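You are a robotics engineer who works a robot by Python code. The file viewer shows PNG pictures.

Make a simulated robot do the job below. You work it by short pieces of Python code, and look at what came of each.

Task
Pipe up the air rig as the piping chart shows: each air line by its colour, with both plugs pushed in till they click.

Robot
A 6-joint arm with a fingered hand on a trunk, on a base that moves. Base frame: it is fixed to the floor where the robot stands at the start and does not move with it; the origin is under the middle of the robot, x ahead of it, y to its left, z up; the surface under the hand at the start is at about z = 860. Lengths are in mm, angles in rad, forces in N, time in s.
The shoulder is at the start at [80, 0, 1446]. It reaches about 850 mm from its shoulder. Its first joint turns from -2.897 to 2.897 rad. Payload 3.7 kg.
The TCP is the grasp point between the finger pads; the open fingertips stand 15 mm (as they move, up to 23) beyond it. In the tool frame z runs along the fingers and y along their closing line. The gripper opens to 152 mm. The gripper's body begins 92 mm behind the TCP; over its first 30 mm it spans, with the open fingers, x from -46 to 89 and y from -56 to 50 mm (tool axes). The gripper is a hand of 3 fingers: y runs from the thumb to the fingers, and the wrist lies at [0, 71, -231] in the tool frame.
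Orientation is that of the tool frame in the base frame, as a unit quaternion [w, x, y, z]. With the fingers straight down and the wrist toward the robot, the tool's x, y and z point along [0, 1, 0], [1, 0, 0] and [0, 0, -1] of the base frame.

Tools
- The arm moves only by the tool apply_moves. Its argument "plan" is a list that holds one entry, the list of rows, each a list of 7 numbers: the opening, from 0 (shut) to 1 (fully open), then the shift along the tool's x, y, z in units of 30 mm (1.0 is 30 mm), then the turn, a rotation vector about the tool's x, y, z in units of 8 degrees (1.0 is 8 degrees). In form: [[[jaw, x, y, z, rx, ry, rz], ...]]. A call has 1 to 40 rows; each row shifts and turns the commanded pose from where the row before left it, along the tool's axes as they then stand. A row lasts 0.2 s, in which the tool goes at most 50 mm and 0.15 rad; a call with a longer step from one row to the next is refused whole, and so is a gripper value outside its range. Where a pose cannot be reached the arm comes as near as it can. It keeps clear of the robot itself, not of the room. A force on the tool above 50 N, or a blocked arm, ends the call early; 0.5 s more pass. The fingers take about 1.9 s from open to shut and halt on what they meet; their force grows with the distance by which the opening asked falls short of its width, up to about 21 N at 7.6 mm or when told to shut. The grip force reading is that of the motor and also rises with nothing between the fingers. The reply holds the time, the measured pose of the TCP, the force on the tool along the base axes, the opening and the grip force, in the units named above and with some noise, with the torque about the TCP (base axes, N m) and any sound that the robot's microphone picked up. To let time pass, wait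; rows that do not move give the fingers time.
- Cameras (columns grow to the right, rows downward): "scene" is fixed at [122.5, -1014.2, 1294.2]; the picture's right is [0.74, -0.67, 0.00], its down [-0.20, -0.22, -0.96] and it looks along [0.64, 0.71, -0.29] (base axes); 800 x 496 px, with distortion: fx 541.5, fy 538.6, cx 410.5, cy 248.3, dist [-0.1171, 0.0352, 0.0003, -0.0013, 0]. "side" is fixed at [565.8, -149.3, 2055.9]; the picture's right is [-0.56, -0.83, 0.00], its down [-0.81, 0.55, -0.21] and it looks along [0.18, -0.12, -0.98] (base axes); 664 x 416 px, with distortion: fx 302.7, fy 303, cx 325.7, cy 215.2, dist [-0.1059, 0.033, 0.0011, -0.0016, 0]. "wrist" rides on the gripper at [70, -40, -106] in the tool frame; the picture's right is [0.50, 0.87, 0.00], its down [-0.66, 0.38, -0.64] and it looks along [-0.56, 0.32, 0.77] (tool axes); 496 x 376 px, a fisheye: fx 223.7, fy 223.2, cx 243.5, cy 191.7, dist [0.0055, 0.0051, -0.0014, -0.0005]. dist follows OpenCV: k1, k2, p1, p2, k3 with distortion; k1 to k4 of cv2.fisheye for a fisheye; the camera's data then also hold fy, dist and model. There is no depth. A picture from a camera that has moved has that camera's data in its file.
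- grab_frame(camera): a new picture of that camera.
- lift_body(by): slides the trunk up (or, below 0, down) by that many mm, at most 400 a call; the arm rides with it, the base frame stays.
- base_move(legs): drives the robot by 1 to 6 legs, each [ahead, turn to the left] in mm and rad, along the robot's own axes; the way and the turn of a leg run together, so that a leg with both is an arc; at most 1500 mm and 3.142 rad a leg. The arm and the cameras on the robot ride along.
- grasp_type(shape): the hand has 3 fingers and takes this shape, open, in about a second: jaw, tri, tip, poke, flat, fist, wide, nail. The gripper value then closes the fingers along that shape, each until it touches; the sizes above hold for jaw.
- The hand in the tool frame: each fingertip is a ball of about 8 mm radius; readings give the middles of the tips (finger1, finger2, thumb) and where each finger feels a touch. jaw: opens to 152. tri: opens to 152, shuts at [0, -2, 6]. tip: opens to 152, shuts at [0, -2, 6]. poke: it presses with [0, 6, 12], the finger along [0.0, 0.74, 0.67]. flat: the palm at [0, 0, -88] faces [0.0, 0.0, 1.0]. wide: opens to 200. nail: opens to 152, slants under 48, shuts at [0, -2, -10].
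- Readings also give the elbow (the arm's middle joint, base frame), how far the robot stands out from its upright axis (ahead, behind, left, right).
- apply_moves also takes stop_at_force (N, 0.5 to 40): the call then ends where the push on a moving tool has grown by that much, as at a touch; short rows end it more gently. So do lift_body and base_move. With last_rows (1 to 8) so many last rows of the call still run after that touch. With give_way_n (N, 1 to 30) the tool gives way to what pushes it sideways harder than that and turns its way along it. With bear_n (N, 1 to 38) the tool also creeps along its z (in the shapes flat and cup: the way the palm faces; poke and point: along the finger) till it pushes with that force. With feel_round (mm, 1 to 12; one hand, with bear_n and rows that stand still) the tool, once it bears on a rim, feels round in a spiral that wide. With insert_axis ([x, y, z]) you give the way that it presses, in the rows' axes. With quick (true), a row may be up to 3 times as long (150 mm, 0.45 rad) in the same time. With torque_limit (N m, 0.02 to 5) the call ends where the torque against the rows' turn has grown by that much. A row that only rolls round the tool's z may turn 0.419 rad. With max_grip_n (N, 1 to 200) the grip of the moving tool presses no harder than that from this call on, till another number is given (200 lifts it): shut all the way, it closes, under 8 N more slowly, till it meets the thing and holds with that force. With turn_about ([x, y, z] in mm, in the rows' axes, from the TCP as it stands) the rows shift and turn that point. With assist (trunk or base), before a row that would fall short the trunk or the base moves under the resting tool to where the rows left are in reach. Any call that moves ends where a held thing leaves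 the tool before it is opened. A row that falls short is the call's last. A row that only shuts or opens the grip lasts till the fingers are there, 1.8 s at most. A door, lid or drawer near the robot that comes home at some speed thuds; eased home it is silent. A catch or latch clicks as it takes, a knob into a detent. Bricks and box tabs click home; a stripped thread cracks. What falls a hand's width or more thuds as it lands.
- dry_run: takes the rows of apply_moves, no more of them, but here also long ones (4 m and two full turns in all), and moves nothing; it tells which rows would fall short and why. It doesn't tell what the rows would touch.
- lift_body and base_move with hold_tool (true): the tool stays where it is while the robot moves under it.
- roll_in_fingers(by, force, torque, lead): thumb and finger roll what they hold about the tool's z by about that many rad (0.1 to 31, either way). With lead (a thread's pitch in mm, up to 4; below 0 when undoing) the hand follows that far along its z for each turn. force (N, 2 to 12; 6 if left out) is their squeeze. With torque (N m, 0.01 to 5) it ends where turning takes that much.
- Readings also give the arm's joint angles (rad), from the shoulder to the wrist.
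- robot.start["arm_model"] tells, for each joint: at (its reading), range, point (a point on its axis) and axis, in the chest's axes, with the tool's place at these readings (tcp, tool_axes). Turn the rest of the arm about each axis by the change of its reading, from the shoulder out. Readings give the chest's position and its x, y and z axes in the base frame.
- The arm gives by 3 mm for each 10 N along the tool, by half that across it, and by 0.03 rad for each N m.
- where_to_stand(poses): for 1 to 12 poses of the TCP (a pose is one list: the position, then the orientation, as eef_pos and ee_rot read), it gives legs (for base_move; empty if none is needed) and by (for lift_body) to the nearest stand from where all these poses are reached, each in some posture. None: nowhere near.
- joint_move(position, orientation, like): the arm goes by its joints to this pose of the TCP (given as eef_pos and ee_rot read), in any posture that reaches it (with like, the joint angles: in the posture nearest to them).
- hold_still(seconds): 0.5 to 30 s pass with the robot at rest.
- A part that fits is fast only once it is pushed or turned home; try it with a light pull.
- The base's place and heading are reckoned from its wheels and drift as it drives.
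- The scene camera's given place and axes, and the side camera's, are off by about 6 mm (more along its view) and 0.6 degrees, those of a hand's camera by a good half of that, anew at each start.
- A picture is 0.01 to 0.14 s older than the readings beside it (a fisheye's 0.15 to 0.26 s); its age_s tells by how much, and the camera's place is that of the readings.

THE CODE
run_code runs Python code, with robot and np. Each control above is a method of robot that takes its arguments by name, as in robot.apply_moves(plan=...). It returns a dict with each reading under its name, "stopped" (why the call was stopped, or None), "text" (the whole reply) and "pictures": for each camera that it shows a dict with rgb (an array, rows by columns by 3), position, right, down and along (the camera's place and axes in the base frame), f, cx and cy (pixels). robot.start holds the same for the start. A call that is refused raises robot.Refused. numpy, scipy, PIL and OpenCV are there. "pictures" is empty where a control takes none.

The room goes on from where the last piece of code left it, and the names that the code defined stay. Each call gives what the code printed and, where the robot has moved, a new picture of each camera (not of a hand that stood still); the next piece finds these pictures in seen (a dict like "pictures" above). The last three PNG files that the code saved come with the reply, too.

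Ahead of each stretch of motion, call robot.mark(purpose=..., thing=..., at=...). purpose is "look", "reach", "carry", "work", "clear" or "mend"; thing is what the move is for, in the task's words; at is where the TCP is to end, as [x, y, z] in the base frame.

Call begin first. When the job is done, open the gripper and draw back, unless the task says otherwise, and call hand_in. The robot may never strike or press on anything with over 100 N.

Request:
begin()

```text
The code runs in /workdir/runs/start0.
t: 0.0
eef_pos: [533.5, 67.9, 922.7]
ee_rot: [0.0, 0.707, 0.707, 0.0]
force: [0.2, 1.2, 1.4]
wrist_torque: [0.0, 0.03, 0.01]
grip_width: 151.9
grip_force: 0.0
shape: jaw
fingertips: [[72.9, 41.5, 6.8], [-73.3, 41.9, 5.7], [0.4, -83.9, 5.4]]
joint angles: [-0.126, 0.871, 0.0, 0.447, 0.089, -2.011, 0.136]
elbow: [359.3, 37.8, 1252.9]
trunk travel left (down, up): [-806.0, 34.0]
robot x, y, heading: [-1.1, -0.2, 0.002]
stands out: [658.0, 268.0, 304.0, 304.0]
chest position: [0.8, 0.2, 1445.0]
chest axes: [[1.0, 0.0, 0.0], [0.0, 1.0, 0.0], [0.0, 0.0, 1.0]]
at 0 s; pictures: scene, wrist, side
```

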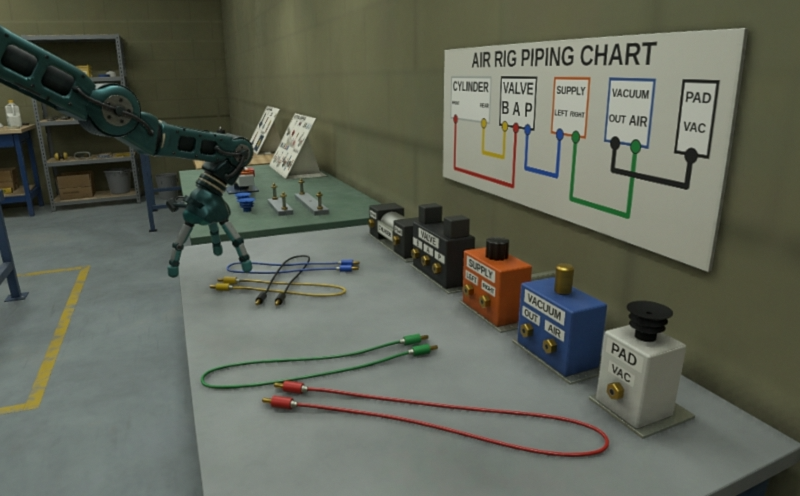

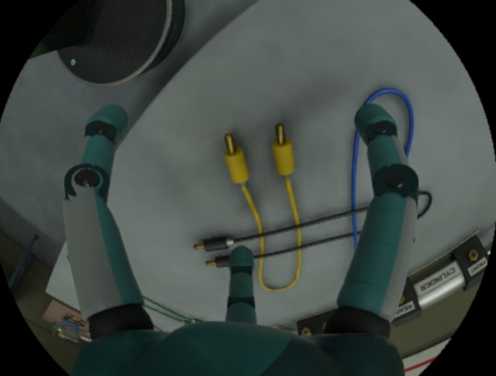

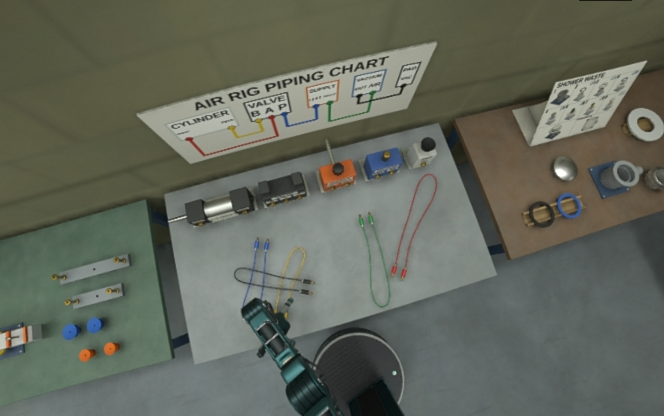

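```python
import numpy as np, cv2
from PIL import Image
S=robot.start
print(S.keys())
for k,v in S['pictures'].items():
    print(k,{a:(b if a!='rgb' else b.shape) for a,b in v.items()})
print(S['arm_model'])
print(S['text'])
def save(img,name,box=None,z=3):
    if box is not None:
        x0,y0,x1,y1=box; img=img[y0:y1,x0:x1]
    im=cv2.resize(img,None,fx=z,fy=z,interpolation=cv2.INTER_CUBIC)
    Image.fromarray(im).save(name)
save(S['pictures']['scene']['rgb'],'a.png',(430,20,770,280),4)
save(S['pictures']['scene']['rgb'],'b.png',(350,180,710,450),4)
save(S['pictures']['side']['rgb'],'c.png',(150,100,500,370),4)
```

```text
dict_keys(['stopped', 'text', 't', 'eef_pos', 'ee_rot', 'force', 'wrist_torque', 'grip_width', 'grip_force', 'shape', 'fingertips', 'joint angles', 'elbow', 'trunk travel left (down, up)', 'robot x, y, heading', 'stands out', 'chest position', 'chest axes', 'pictures', 'arm_model'])
scene {'position': array([  122.5, -1014.2,  1294.2]), 'right': array([ 0.74  , -0.6726,  0.    ]), 'down': array([-0.1959, -0.2156, -0.9566]), 'along': array([ 0.6434,  0.7079, -0.2913]), 'f': 541.5, 'cx': 410.5, 'cy': 248.3, 'fy': 538.6, 'dist': array([-0.1171,  0.0352,  0.0003, -0.0013,  0.    ]), 'model': 'radial', 'age_s': 0.032, 'rgb': (496, 800, 3)}
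wrist {'position': array([ 492.6,  139. , 1026.5]), 'right': array([0.866 , 0.4999, 0.    ]), 'down': array([ 0.3825, -0.6626,  0.644 ]), 'along': array([ 0.322 , -0.5577, -0.7651]), 'f': 223.7, 'cx': 243.5, 'cy': 191.7, 'fy': 223.2, 'dist': array([ 0.0055,  0.0051, -0.0014, -0.0005]), 'model': 'fisheye', 'age_s': 0.179, 'rgb': (376, 496, 3)}
side {'position': array([ 565.8, -149.3, 2055.9]), 'right': array([-0.5619, -0.8272,  0.    ]), 'down': array([-0.8083,  0.5491, -0.2125]), 'along': array([ 0.1758, -0.1194, -0.9772]), 'f': 302.7, 'cx': 325.7, 'cy': 215.2, 'fy': 303.0, 'dist': array([-0.1059,  0.033 ,  0.0011, -0.0016,  0.    ]), 'model': 'radial', 'age_s': 0.028, 'rgb': (416, 664, 3)}
{'at': [-0.12654, 0.87092, 0.0, 0.44646, 0.08971, -2.0101, 0.13544], 'range': [[-2.86234, 2.86234], [-1.15192, 2.16421], [0.0, 0.0], [0.03491, 2.56563], [-2.86234, 2.86234], [-2.00713, 0.95993], [-3.00197, 3.00197]], 'point': [[79.9, 0.0, 98.3], [79.9, 0.0, 0.1], [157.6, 9.8, -65.9], [361.3, 35.7, -193.0], [433.0, 44.9, -247.9], [603.9, 66.6, -292.5], [558.9, 66.6, -346.1]], 'axis': [[0.0, 0.0, -1.0], [0.1261, -0.992, 0.0], [0.0, 0.0, 0.0], [0.1261, -0.992, 0.0], [0.9603, 0.1221, -0.2507], [0.1033, -0.9909, -0.0867], [-0.6428, 0.0, -0.7661]], 'slides': [False, False, False, False, False, False, False], 'tcp': [533.2, 66.6, -523.1], 'tool_axes': [[0.0, 1.0, 0.0], [1.0, 0.0, 0.0], [0.0, 0.0, -1.0]]}
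t: 0.0
eef_pos: [533.5, 67.9, 922.7]
ee_rot: [0.0, 0.707, 0.707, 0.0]
force: [0.2, 1.2, 1.4]
wrist_torque: [0.0, 0.03, 0.01]
grip_width: 151.9
grip_force: 0.0
shape: jaw
fingertips: [[72.9, 41.5, 6.8], [-73.3, 41.9, 5.7], [0.4, -83.9, 5.4]]
joint angles: [-0.126, 0.871, 0.0, 0.447, 0.089, -2.011, 0.136]
elbow: [359.3, 37.8, 1252.9]
trunk travel left (down, up): [-806.0, 34.0]
robot x, y, heading: [-1.1, -0.2, 0.002]
stands out: [658.0, 268.0, 304.0, 304.0]
chest position: [0.8, 0.2, 1445.0]
chest axes: [[1.0, 0.0, 0.0], [0.0, 1.0, 0.0], [0.0, 0.0, 1.0]]
at 0 s; pictures: a.png, b.png, c.png
```

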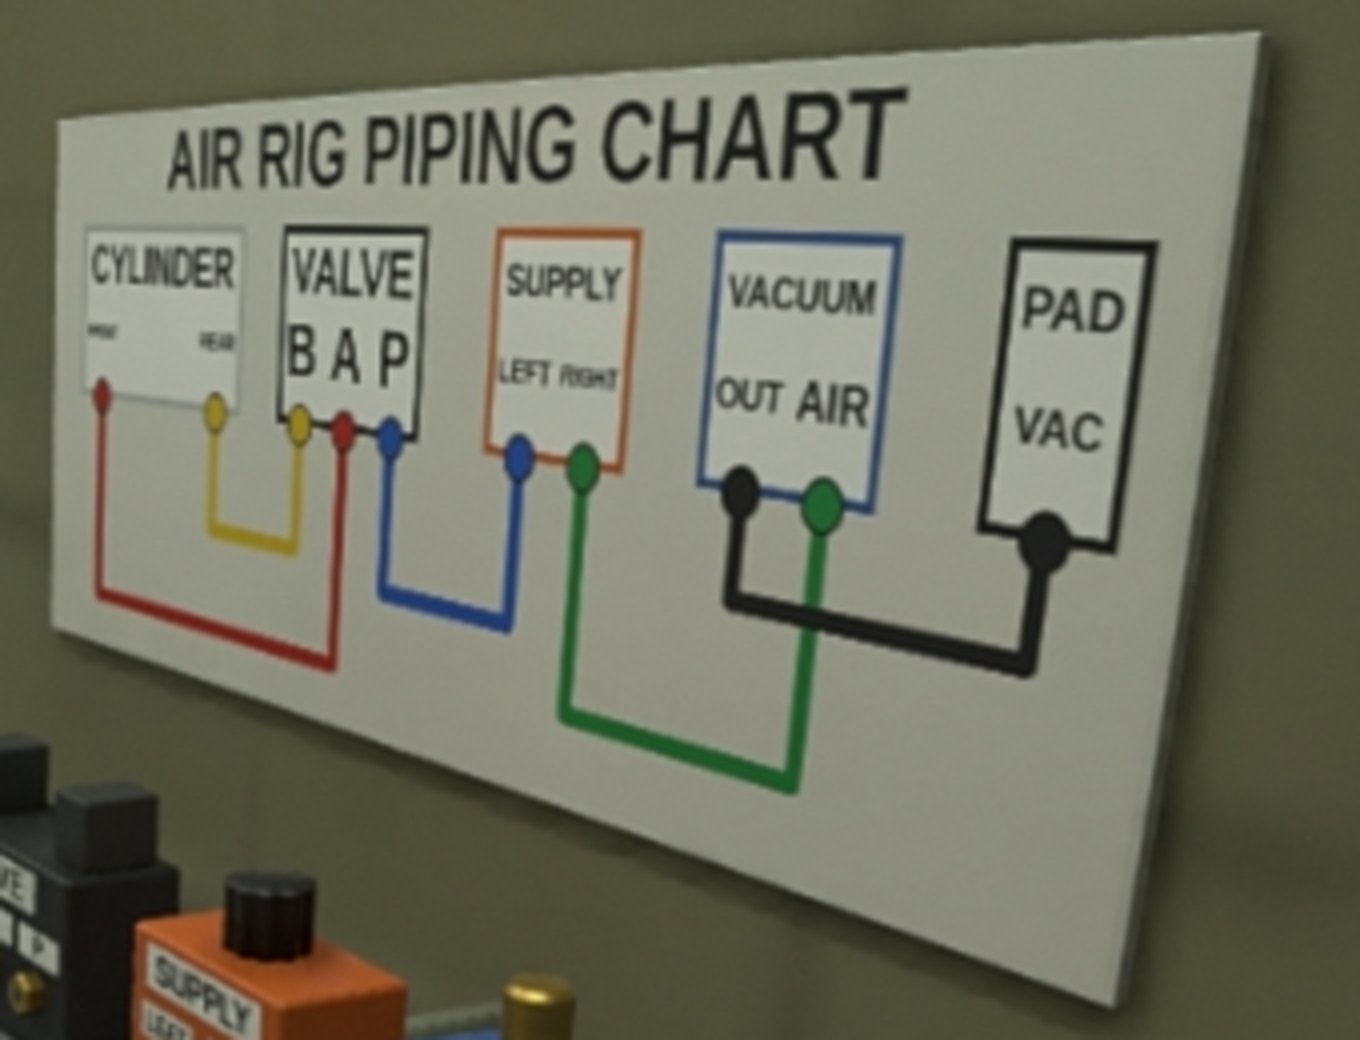

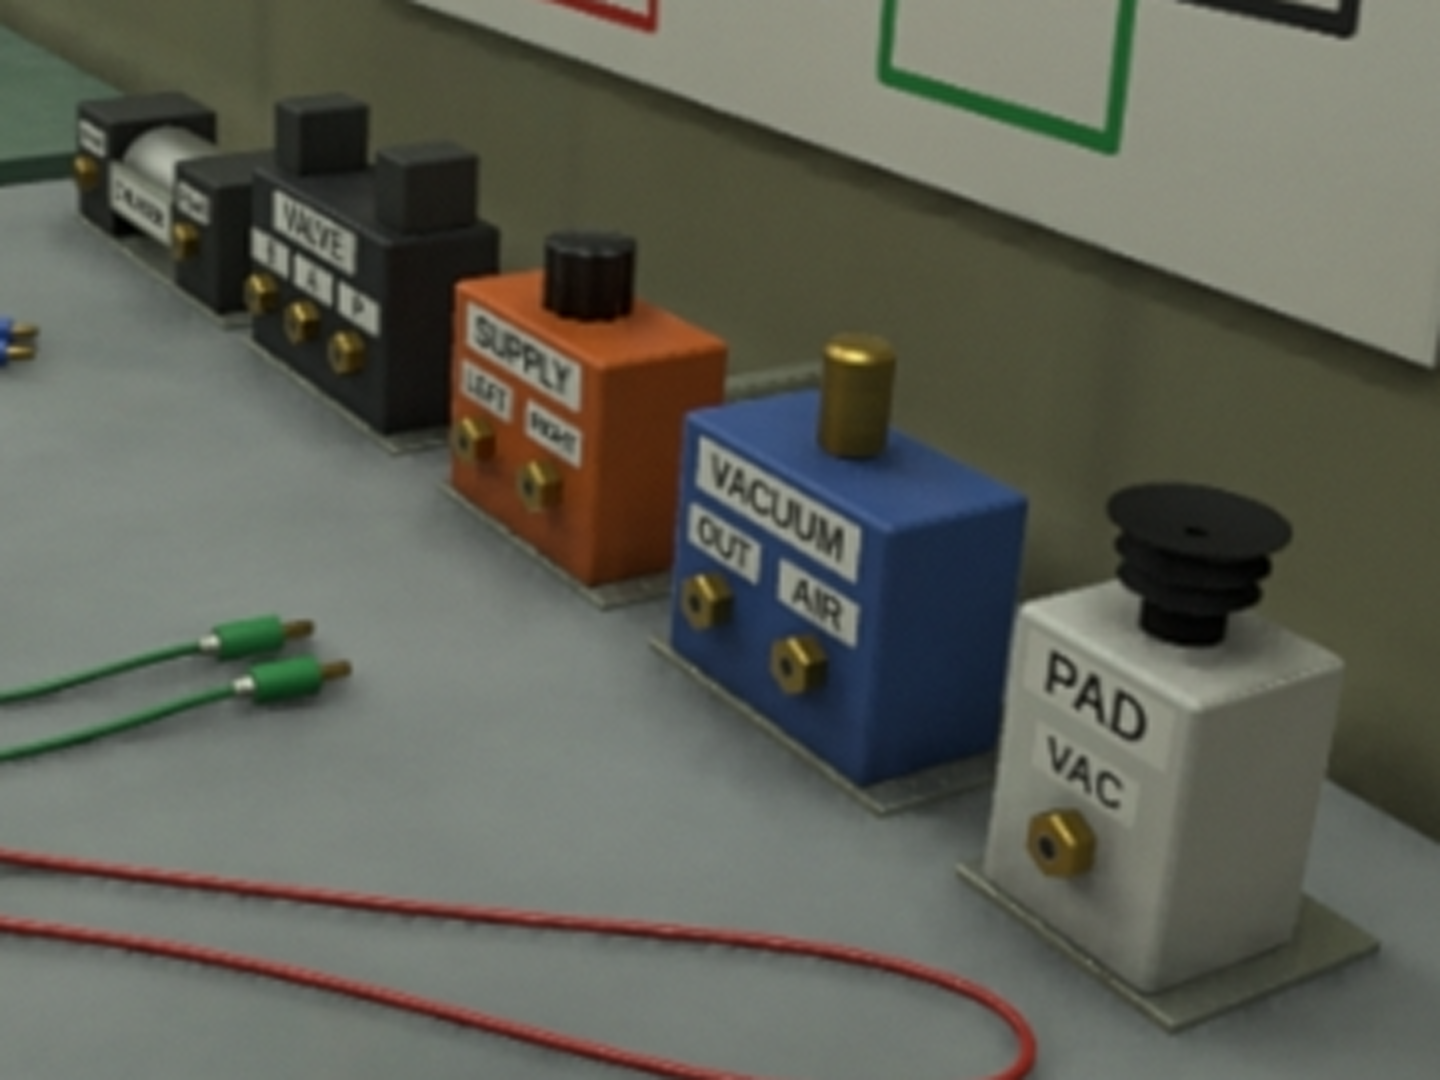

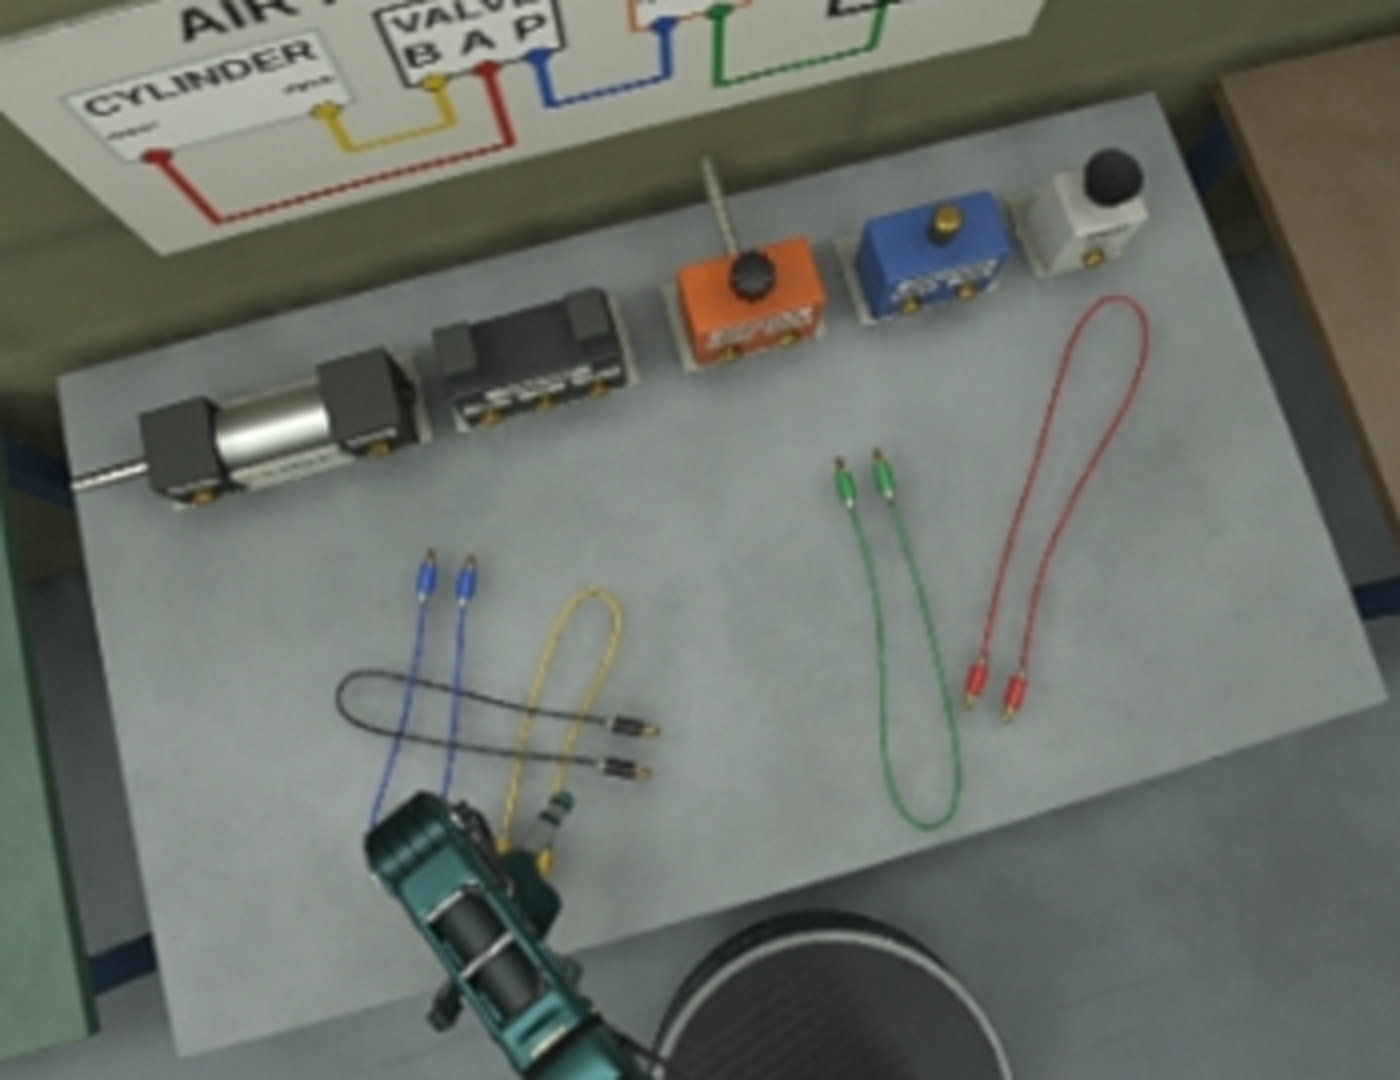

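```python
from scipy.spatial.transform import Rotation as Rot
from scipy.optimize import least_squares
def grab(cam,n=1):
    ims=[];p=None
    for i in range(n):
        r=robot.grab_frame(camera=cam); p=r['pictures'][cam]; ims.append(p['rgb'].astype(np.float32))
    p=dict(p); p['rgb']=np.clip(np.mean(ims,0)+0.5,0,255).astype(np.uint8); p['rgbf']=np.mean(ims,0); p['r']=r
    return p
def Rc(p): return np.array([p['right'],p['down'],p['along']])
def proj(p,X):
    X=np.atleast_2d(np.array(X,float)); c=(X-p['position'])@Rc(p).T
    d=p['dist']
    if p['model']=='fisheye':
        r=np.hypot(c[:,0],c[:,1]); th=np.arctan2(r,c[:,2])
        td=th*(1+d[0]*th**2+d[1]*th**4+d[2]*th**6+d[3]*th**8)
        s=td/np.maximum(r,1e-9); x=c[:,0]*s;y=c[:,1]*s
    else:
        a=c[:,0]/c[:,2];b=c[:,1]/c[:,2];r2=a*a+b*b
        k=1+d[0]*r2+d[1]*r2**2+d[4]*r2**3
        x=a*k+2*d[2]*a*b+d[3]*(r2+2*a*a); y=b*k+d[2]*(r2+2*b*b)+2*d[3]*a*b
    return np.stack([p['f']*x+p['cx'],p['fy']*y+p['cy']],1)
def ray(p,uv):
    x=(uv[0]-p['cx'])/p['f'];y=(uv[1]-p['cy'])/p['fy'];d=p['dist']
    if p['model']=='fisheye':
        td=np.hypot(x,y);th=td
        for i in range(30): th=td/(1+d[0]*th**2+d[1]*th**4+d[2]*th**6+d[3]*th**8)
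        c=np.array([np.sin(th)*x/max(td,1e-9),np.sin(th)*y/max(td,1e-9),np.cos(th)])
    else:
        a,b=x,y
        for i in range(50):
            r2=a*a+b*b;k=1+d[0]*r2+d[1]*r2**2+d[4]*r2**3
            a=(x-(2*d[2]*a*b+d[3]*(r2+2*a*a)))/k; b=(y-(d[2]*(r2+2*b*b)+2*d[3]*a*b))/k
        c=np.array([a,b,1.]);c/=np.linalg.norm(c)
    w=np.linalg.solve(Rc(p),c); return w/np.linalg.norm(w)
def onz(p,uv,z):
    r=ray(p,uv);return p['position']+r*(z-p['position'][2])/r[2]
def tri(obs):
    A=np.zeros((3,3));b=np.zeros(3)
    for p,uv in obs:
        r=ray(p,uv);M=np.eye(3)-np.outer(r,r);A+=M;b+=M@p['position']
    X=np.linalg.solve(A,b)
    return X,[np.round(proj(p,X)[0]-uv,1) for p,uv in obs]
def zoom(p,name,box,z=6,grid=10,pts=None,gamma=1.0):
    x0,y0,x1,y1=box
    img=(p['rgbf'] if 'rgbf' in p else p['rgb'].astype(np.float32))[y0:y1,x0:x1]
    im=cv2.resize(img,None,fx=z,fy=z,interpolation=cv2.INTER_CUBIC)
    im=(np.clip(im/255,0,1)**gamma*255).astype(np.uint8).copy()
    if grid:
        for x in range((x0+grid-1)//grid*grid,x1,grid):
            X=int((x-x0+.5)*z);cv2.line(im,(X,0),(X,8),(255,255,0),1);cv2.putText(im,str(x),(X-12,20),0,0.4,(255,255,0),1)
        for y in range((y0+grid-1)//grid*grid,y1,grid):
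            Y=int((y-y0+.5)*z);cv2.line(im,(0,Y),(8,Y),(255,255,0),1);cv2.putText(im,str(y),(10,Y+4),0,0.4,(255,255,0),1)
    if pts is not None:
        for u,v in pts:
            cv2.drawMarker(im,(int((u-x0+.5)*z),int((v-y0+.5)*z)),(255,0,255),cv2.MARKER_CROSS,9,1)
    if name: Image.fromarray(im).save(name)
    return im
np.set_printoptions(precision=2,suppress=True,linewidth=150)
sc0=grab('scene',12);sd0=grab('side',12);w0=grab('wrist',12)
print(sc0['r']['t'] if 't' in sc0['r'] else sc0['r'].keys())
zoom(sc0,'a.png',(360,190,520,330),8,gamma=.8)
zoom(sc0,'b.png',(500,280,700,440),6,gamma=.8)
zoom(w0,'c.png',(0,0,496,376),3,grid=20,gamma=.8)
```

```text
dict_keys(['stopped', 'text', 'taken', 'pictures'])
at 0 s; pictures: a.png, b.png, c.png
```

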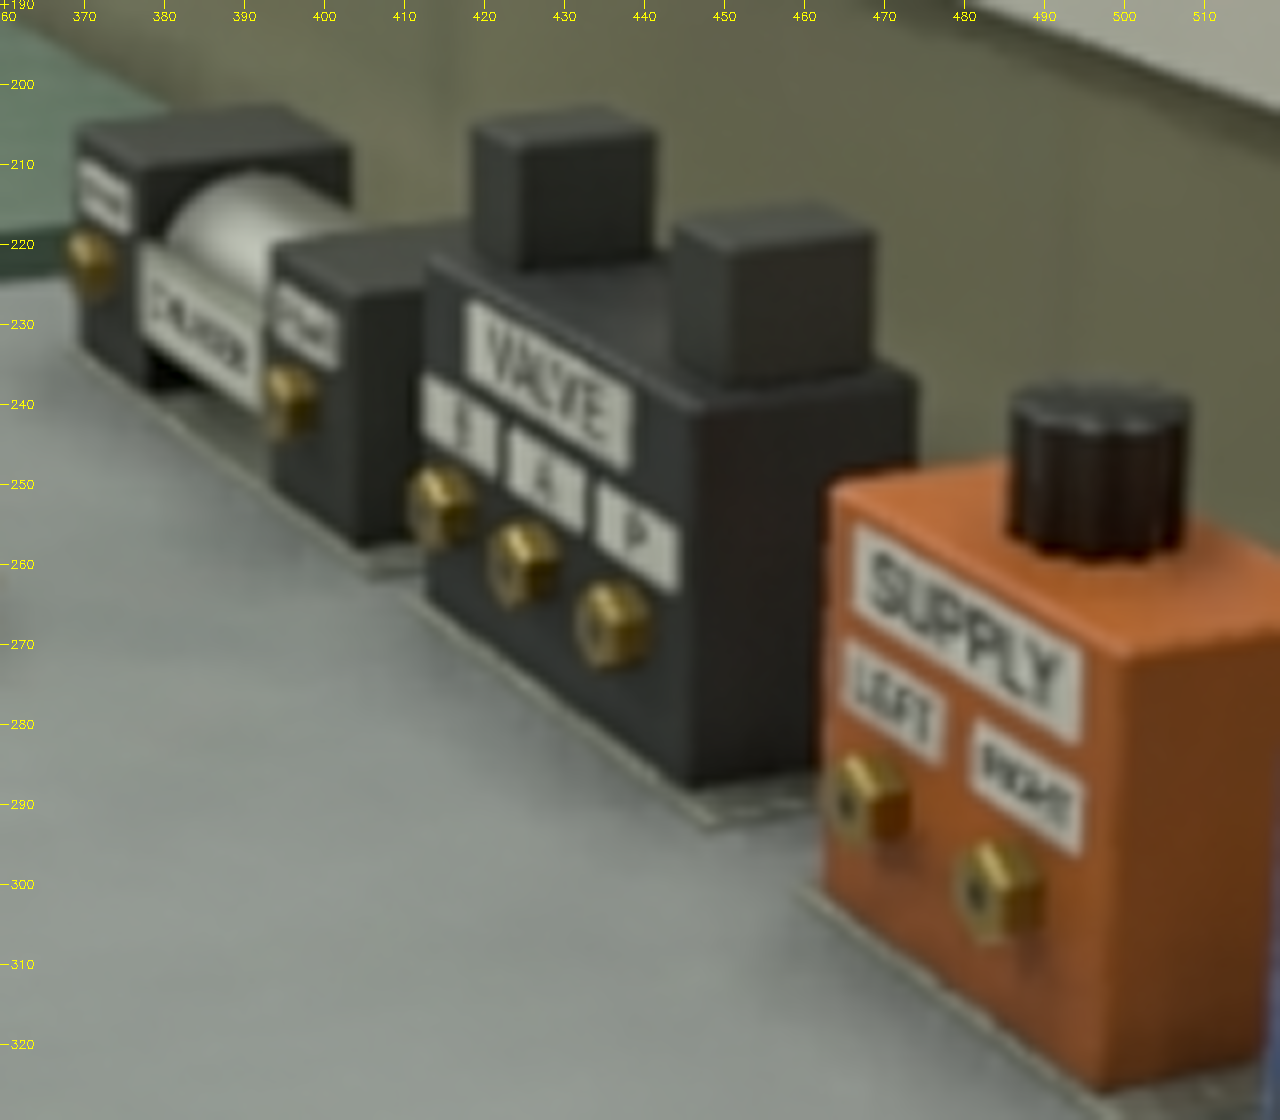

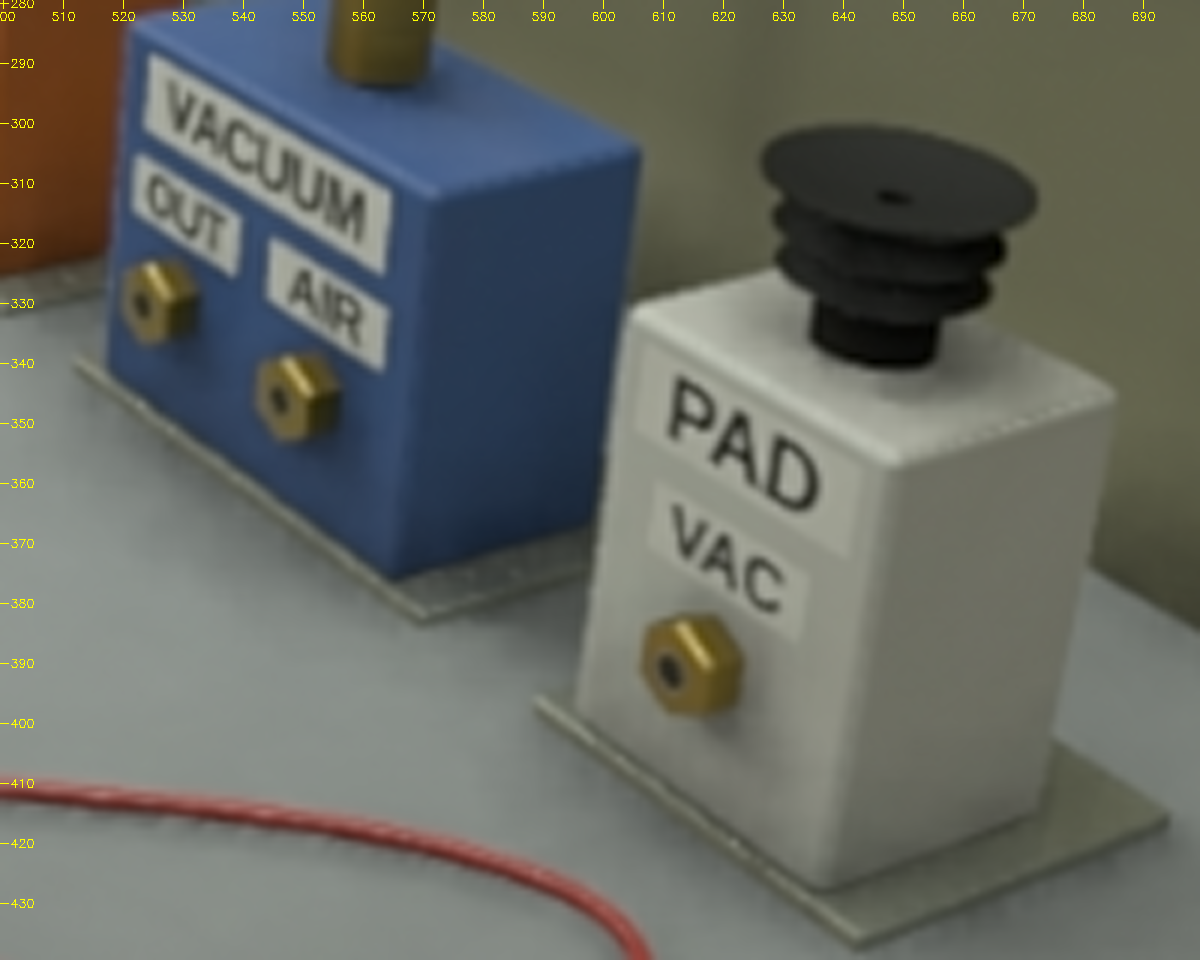

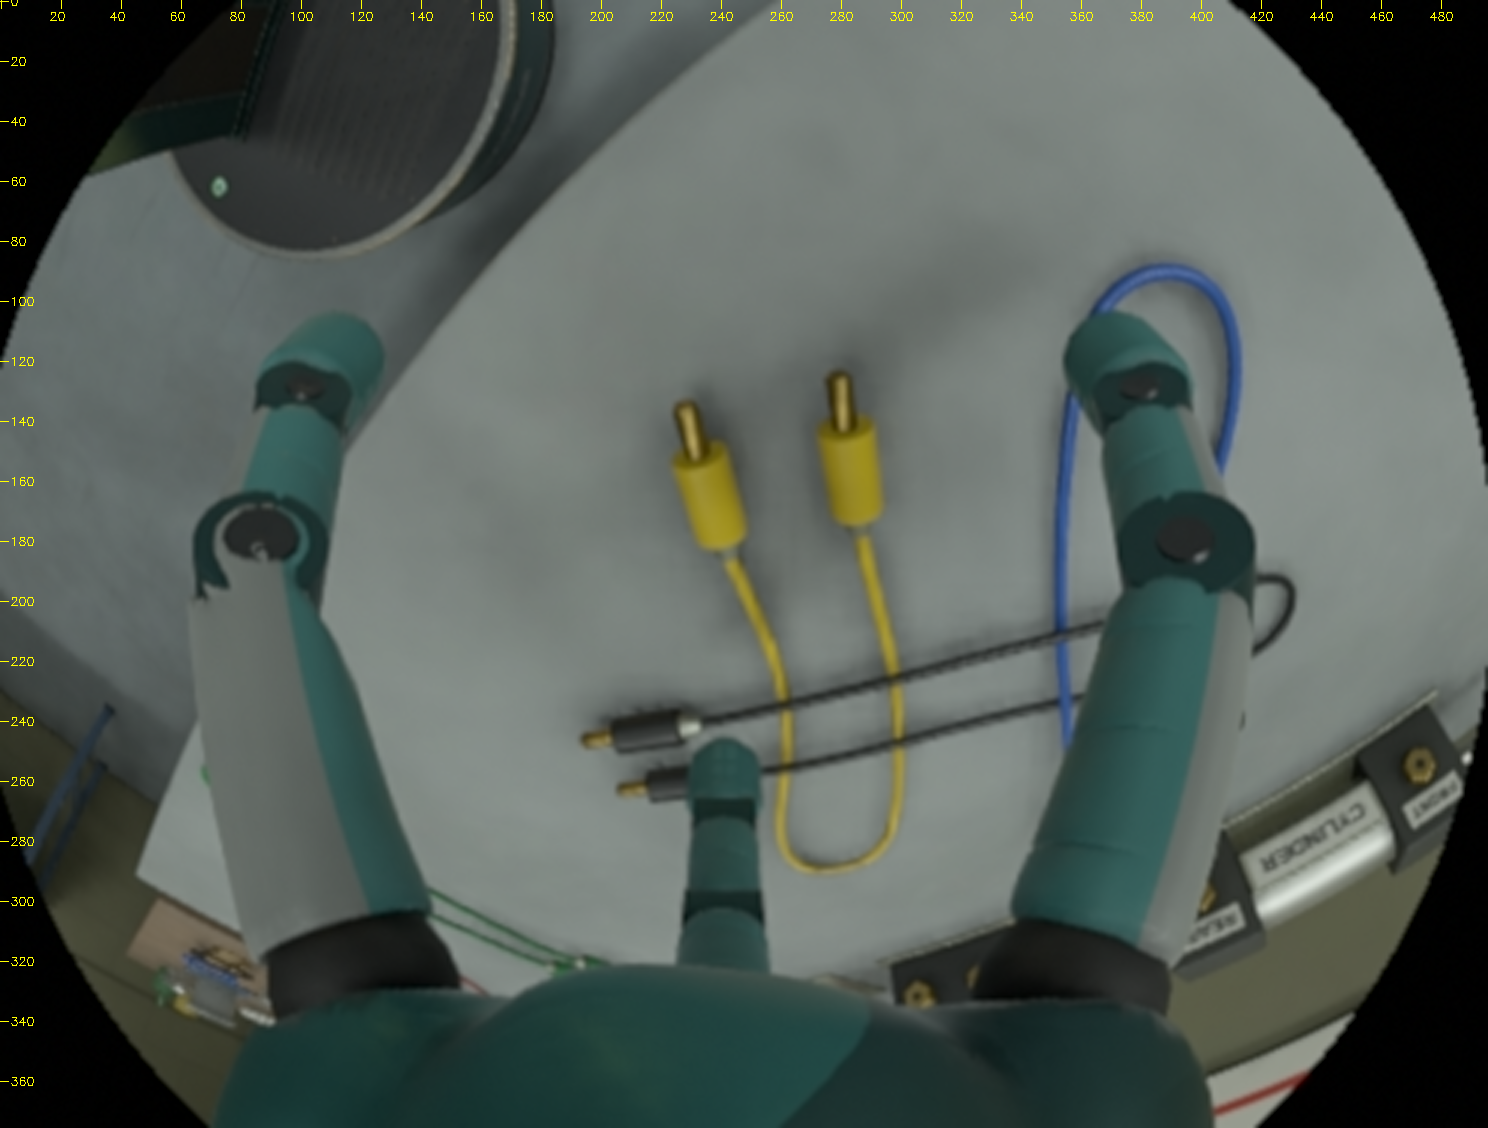

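```python
zoom(sd0,'a.png',(170,160,320,240),9,gamma=.8)
zoom(sd0,'b.png',(305,125,455,225),9,gamma=.8)
zoom(sd0,'c.png',(225,205,425,335),7,gamma=.8)
```

```text
at 0 s; pictures: a.png, b.png, c.png
```

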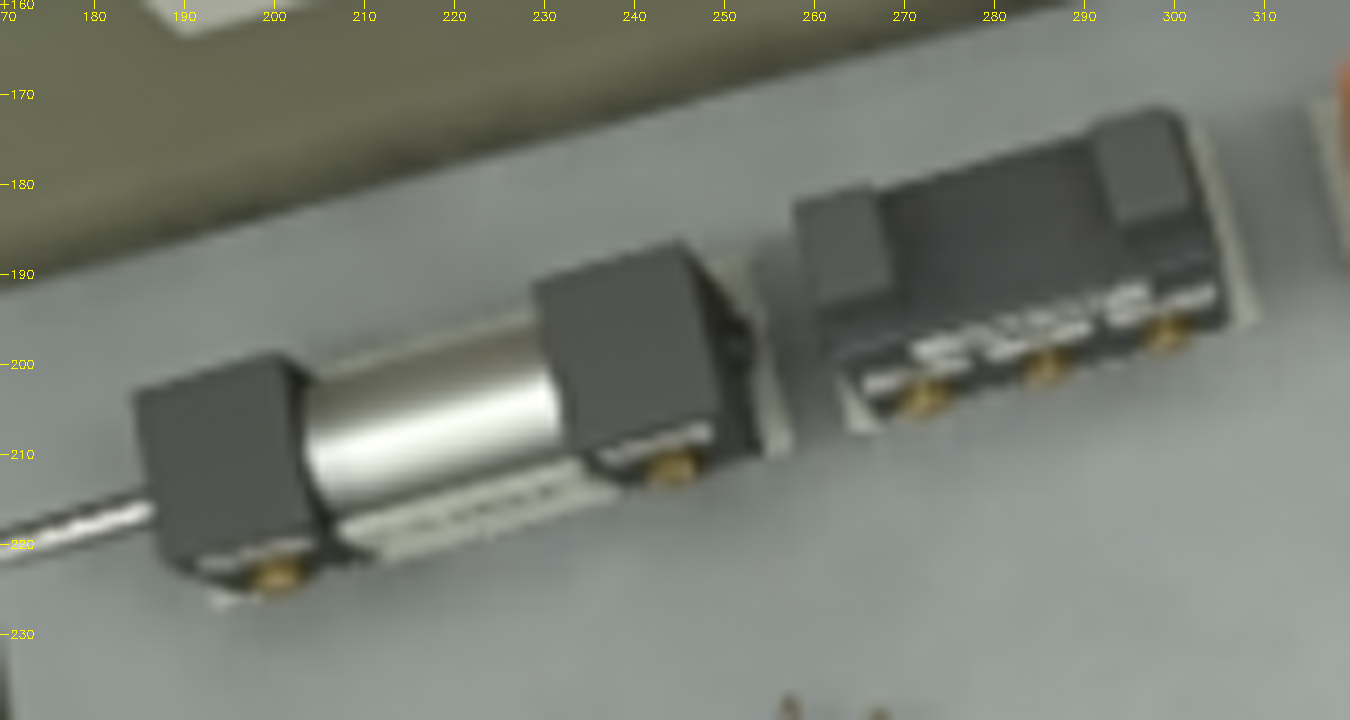

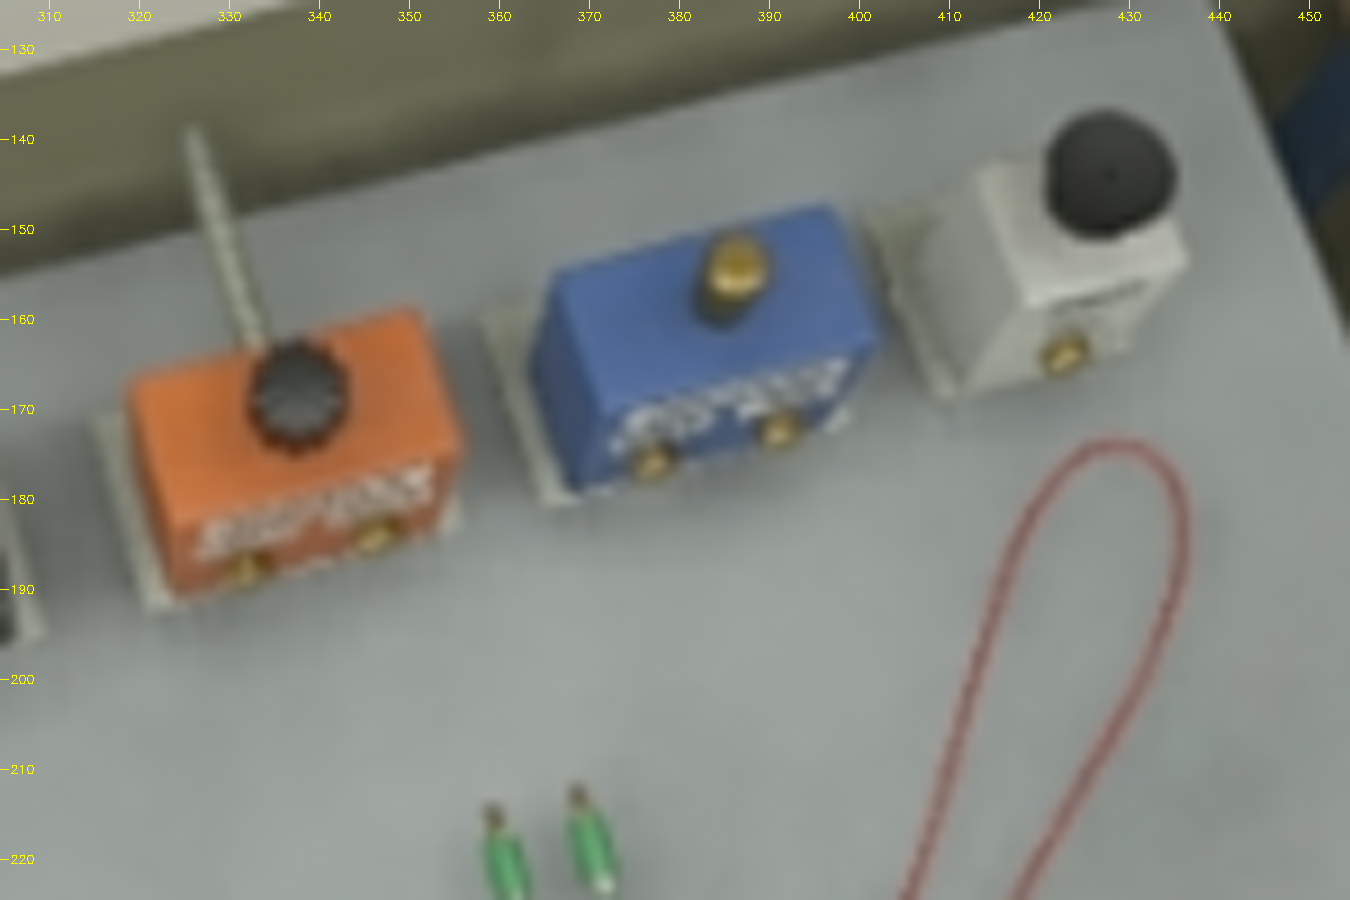

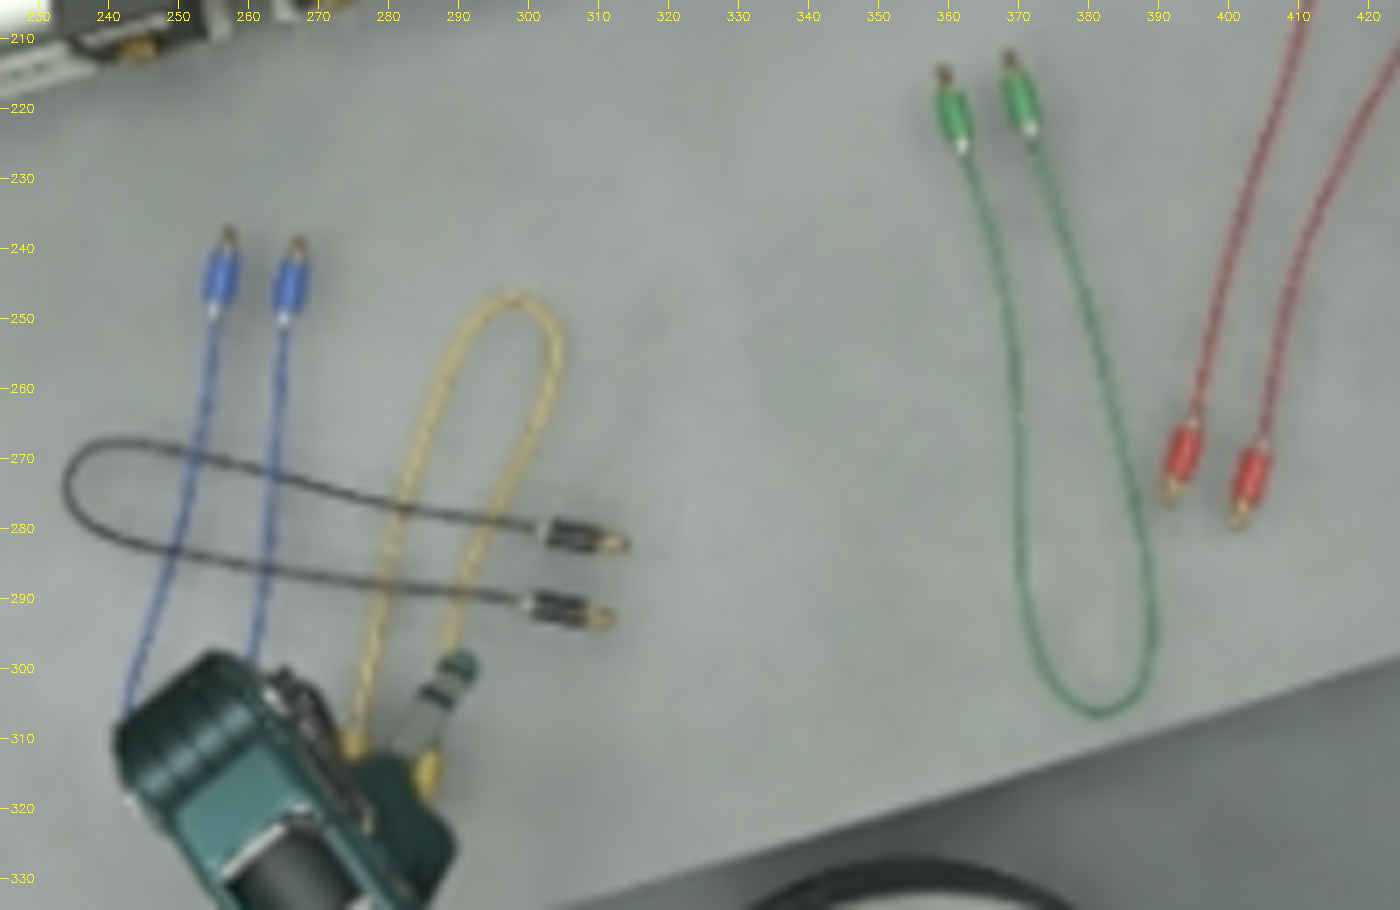

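```python
zoom(sc0,'a.png',(160,230,370,315),7,gamma=.8)
zoom(sc0,'b.png',(250,320,450,420),7,gamma=.8)
zoom(w0,'c.png',(180,110,320,290),7,gamma=.8)
```

```text
at 0 s; pictures: a.png, b.png, c.png
```

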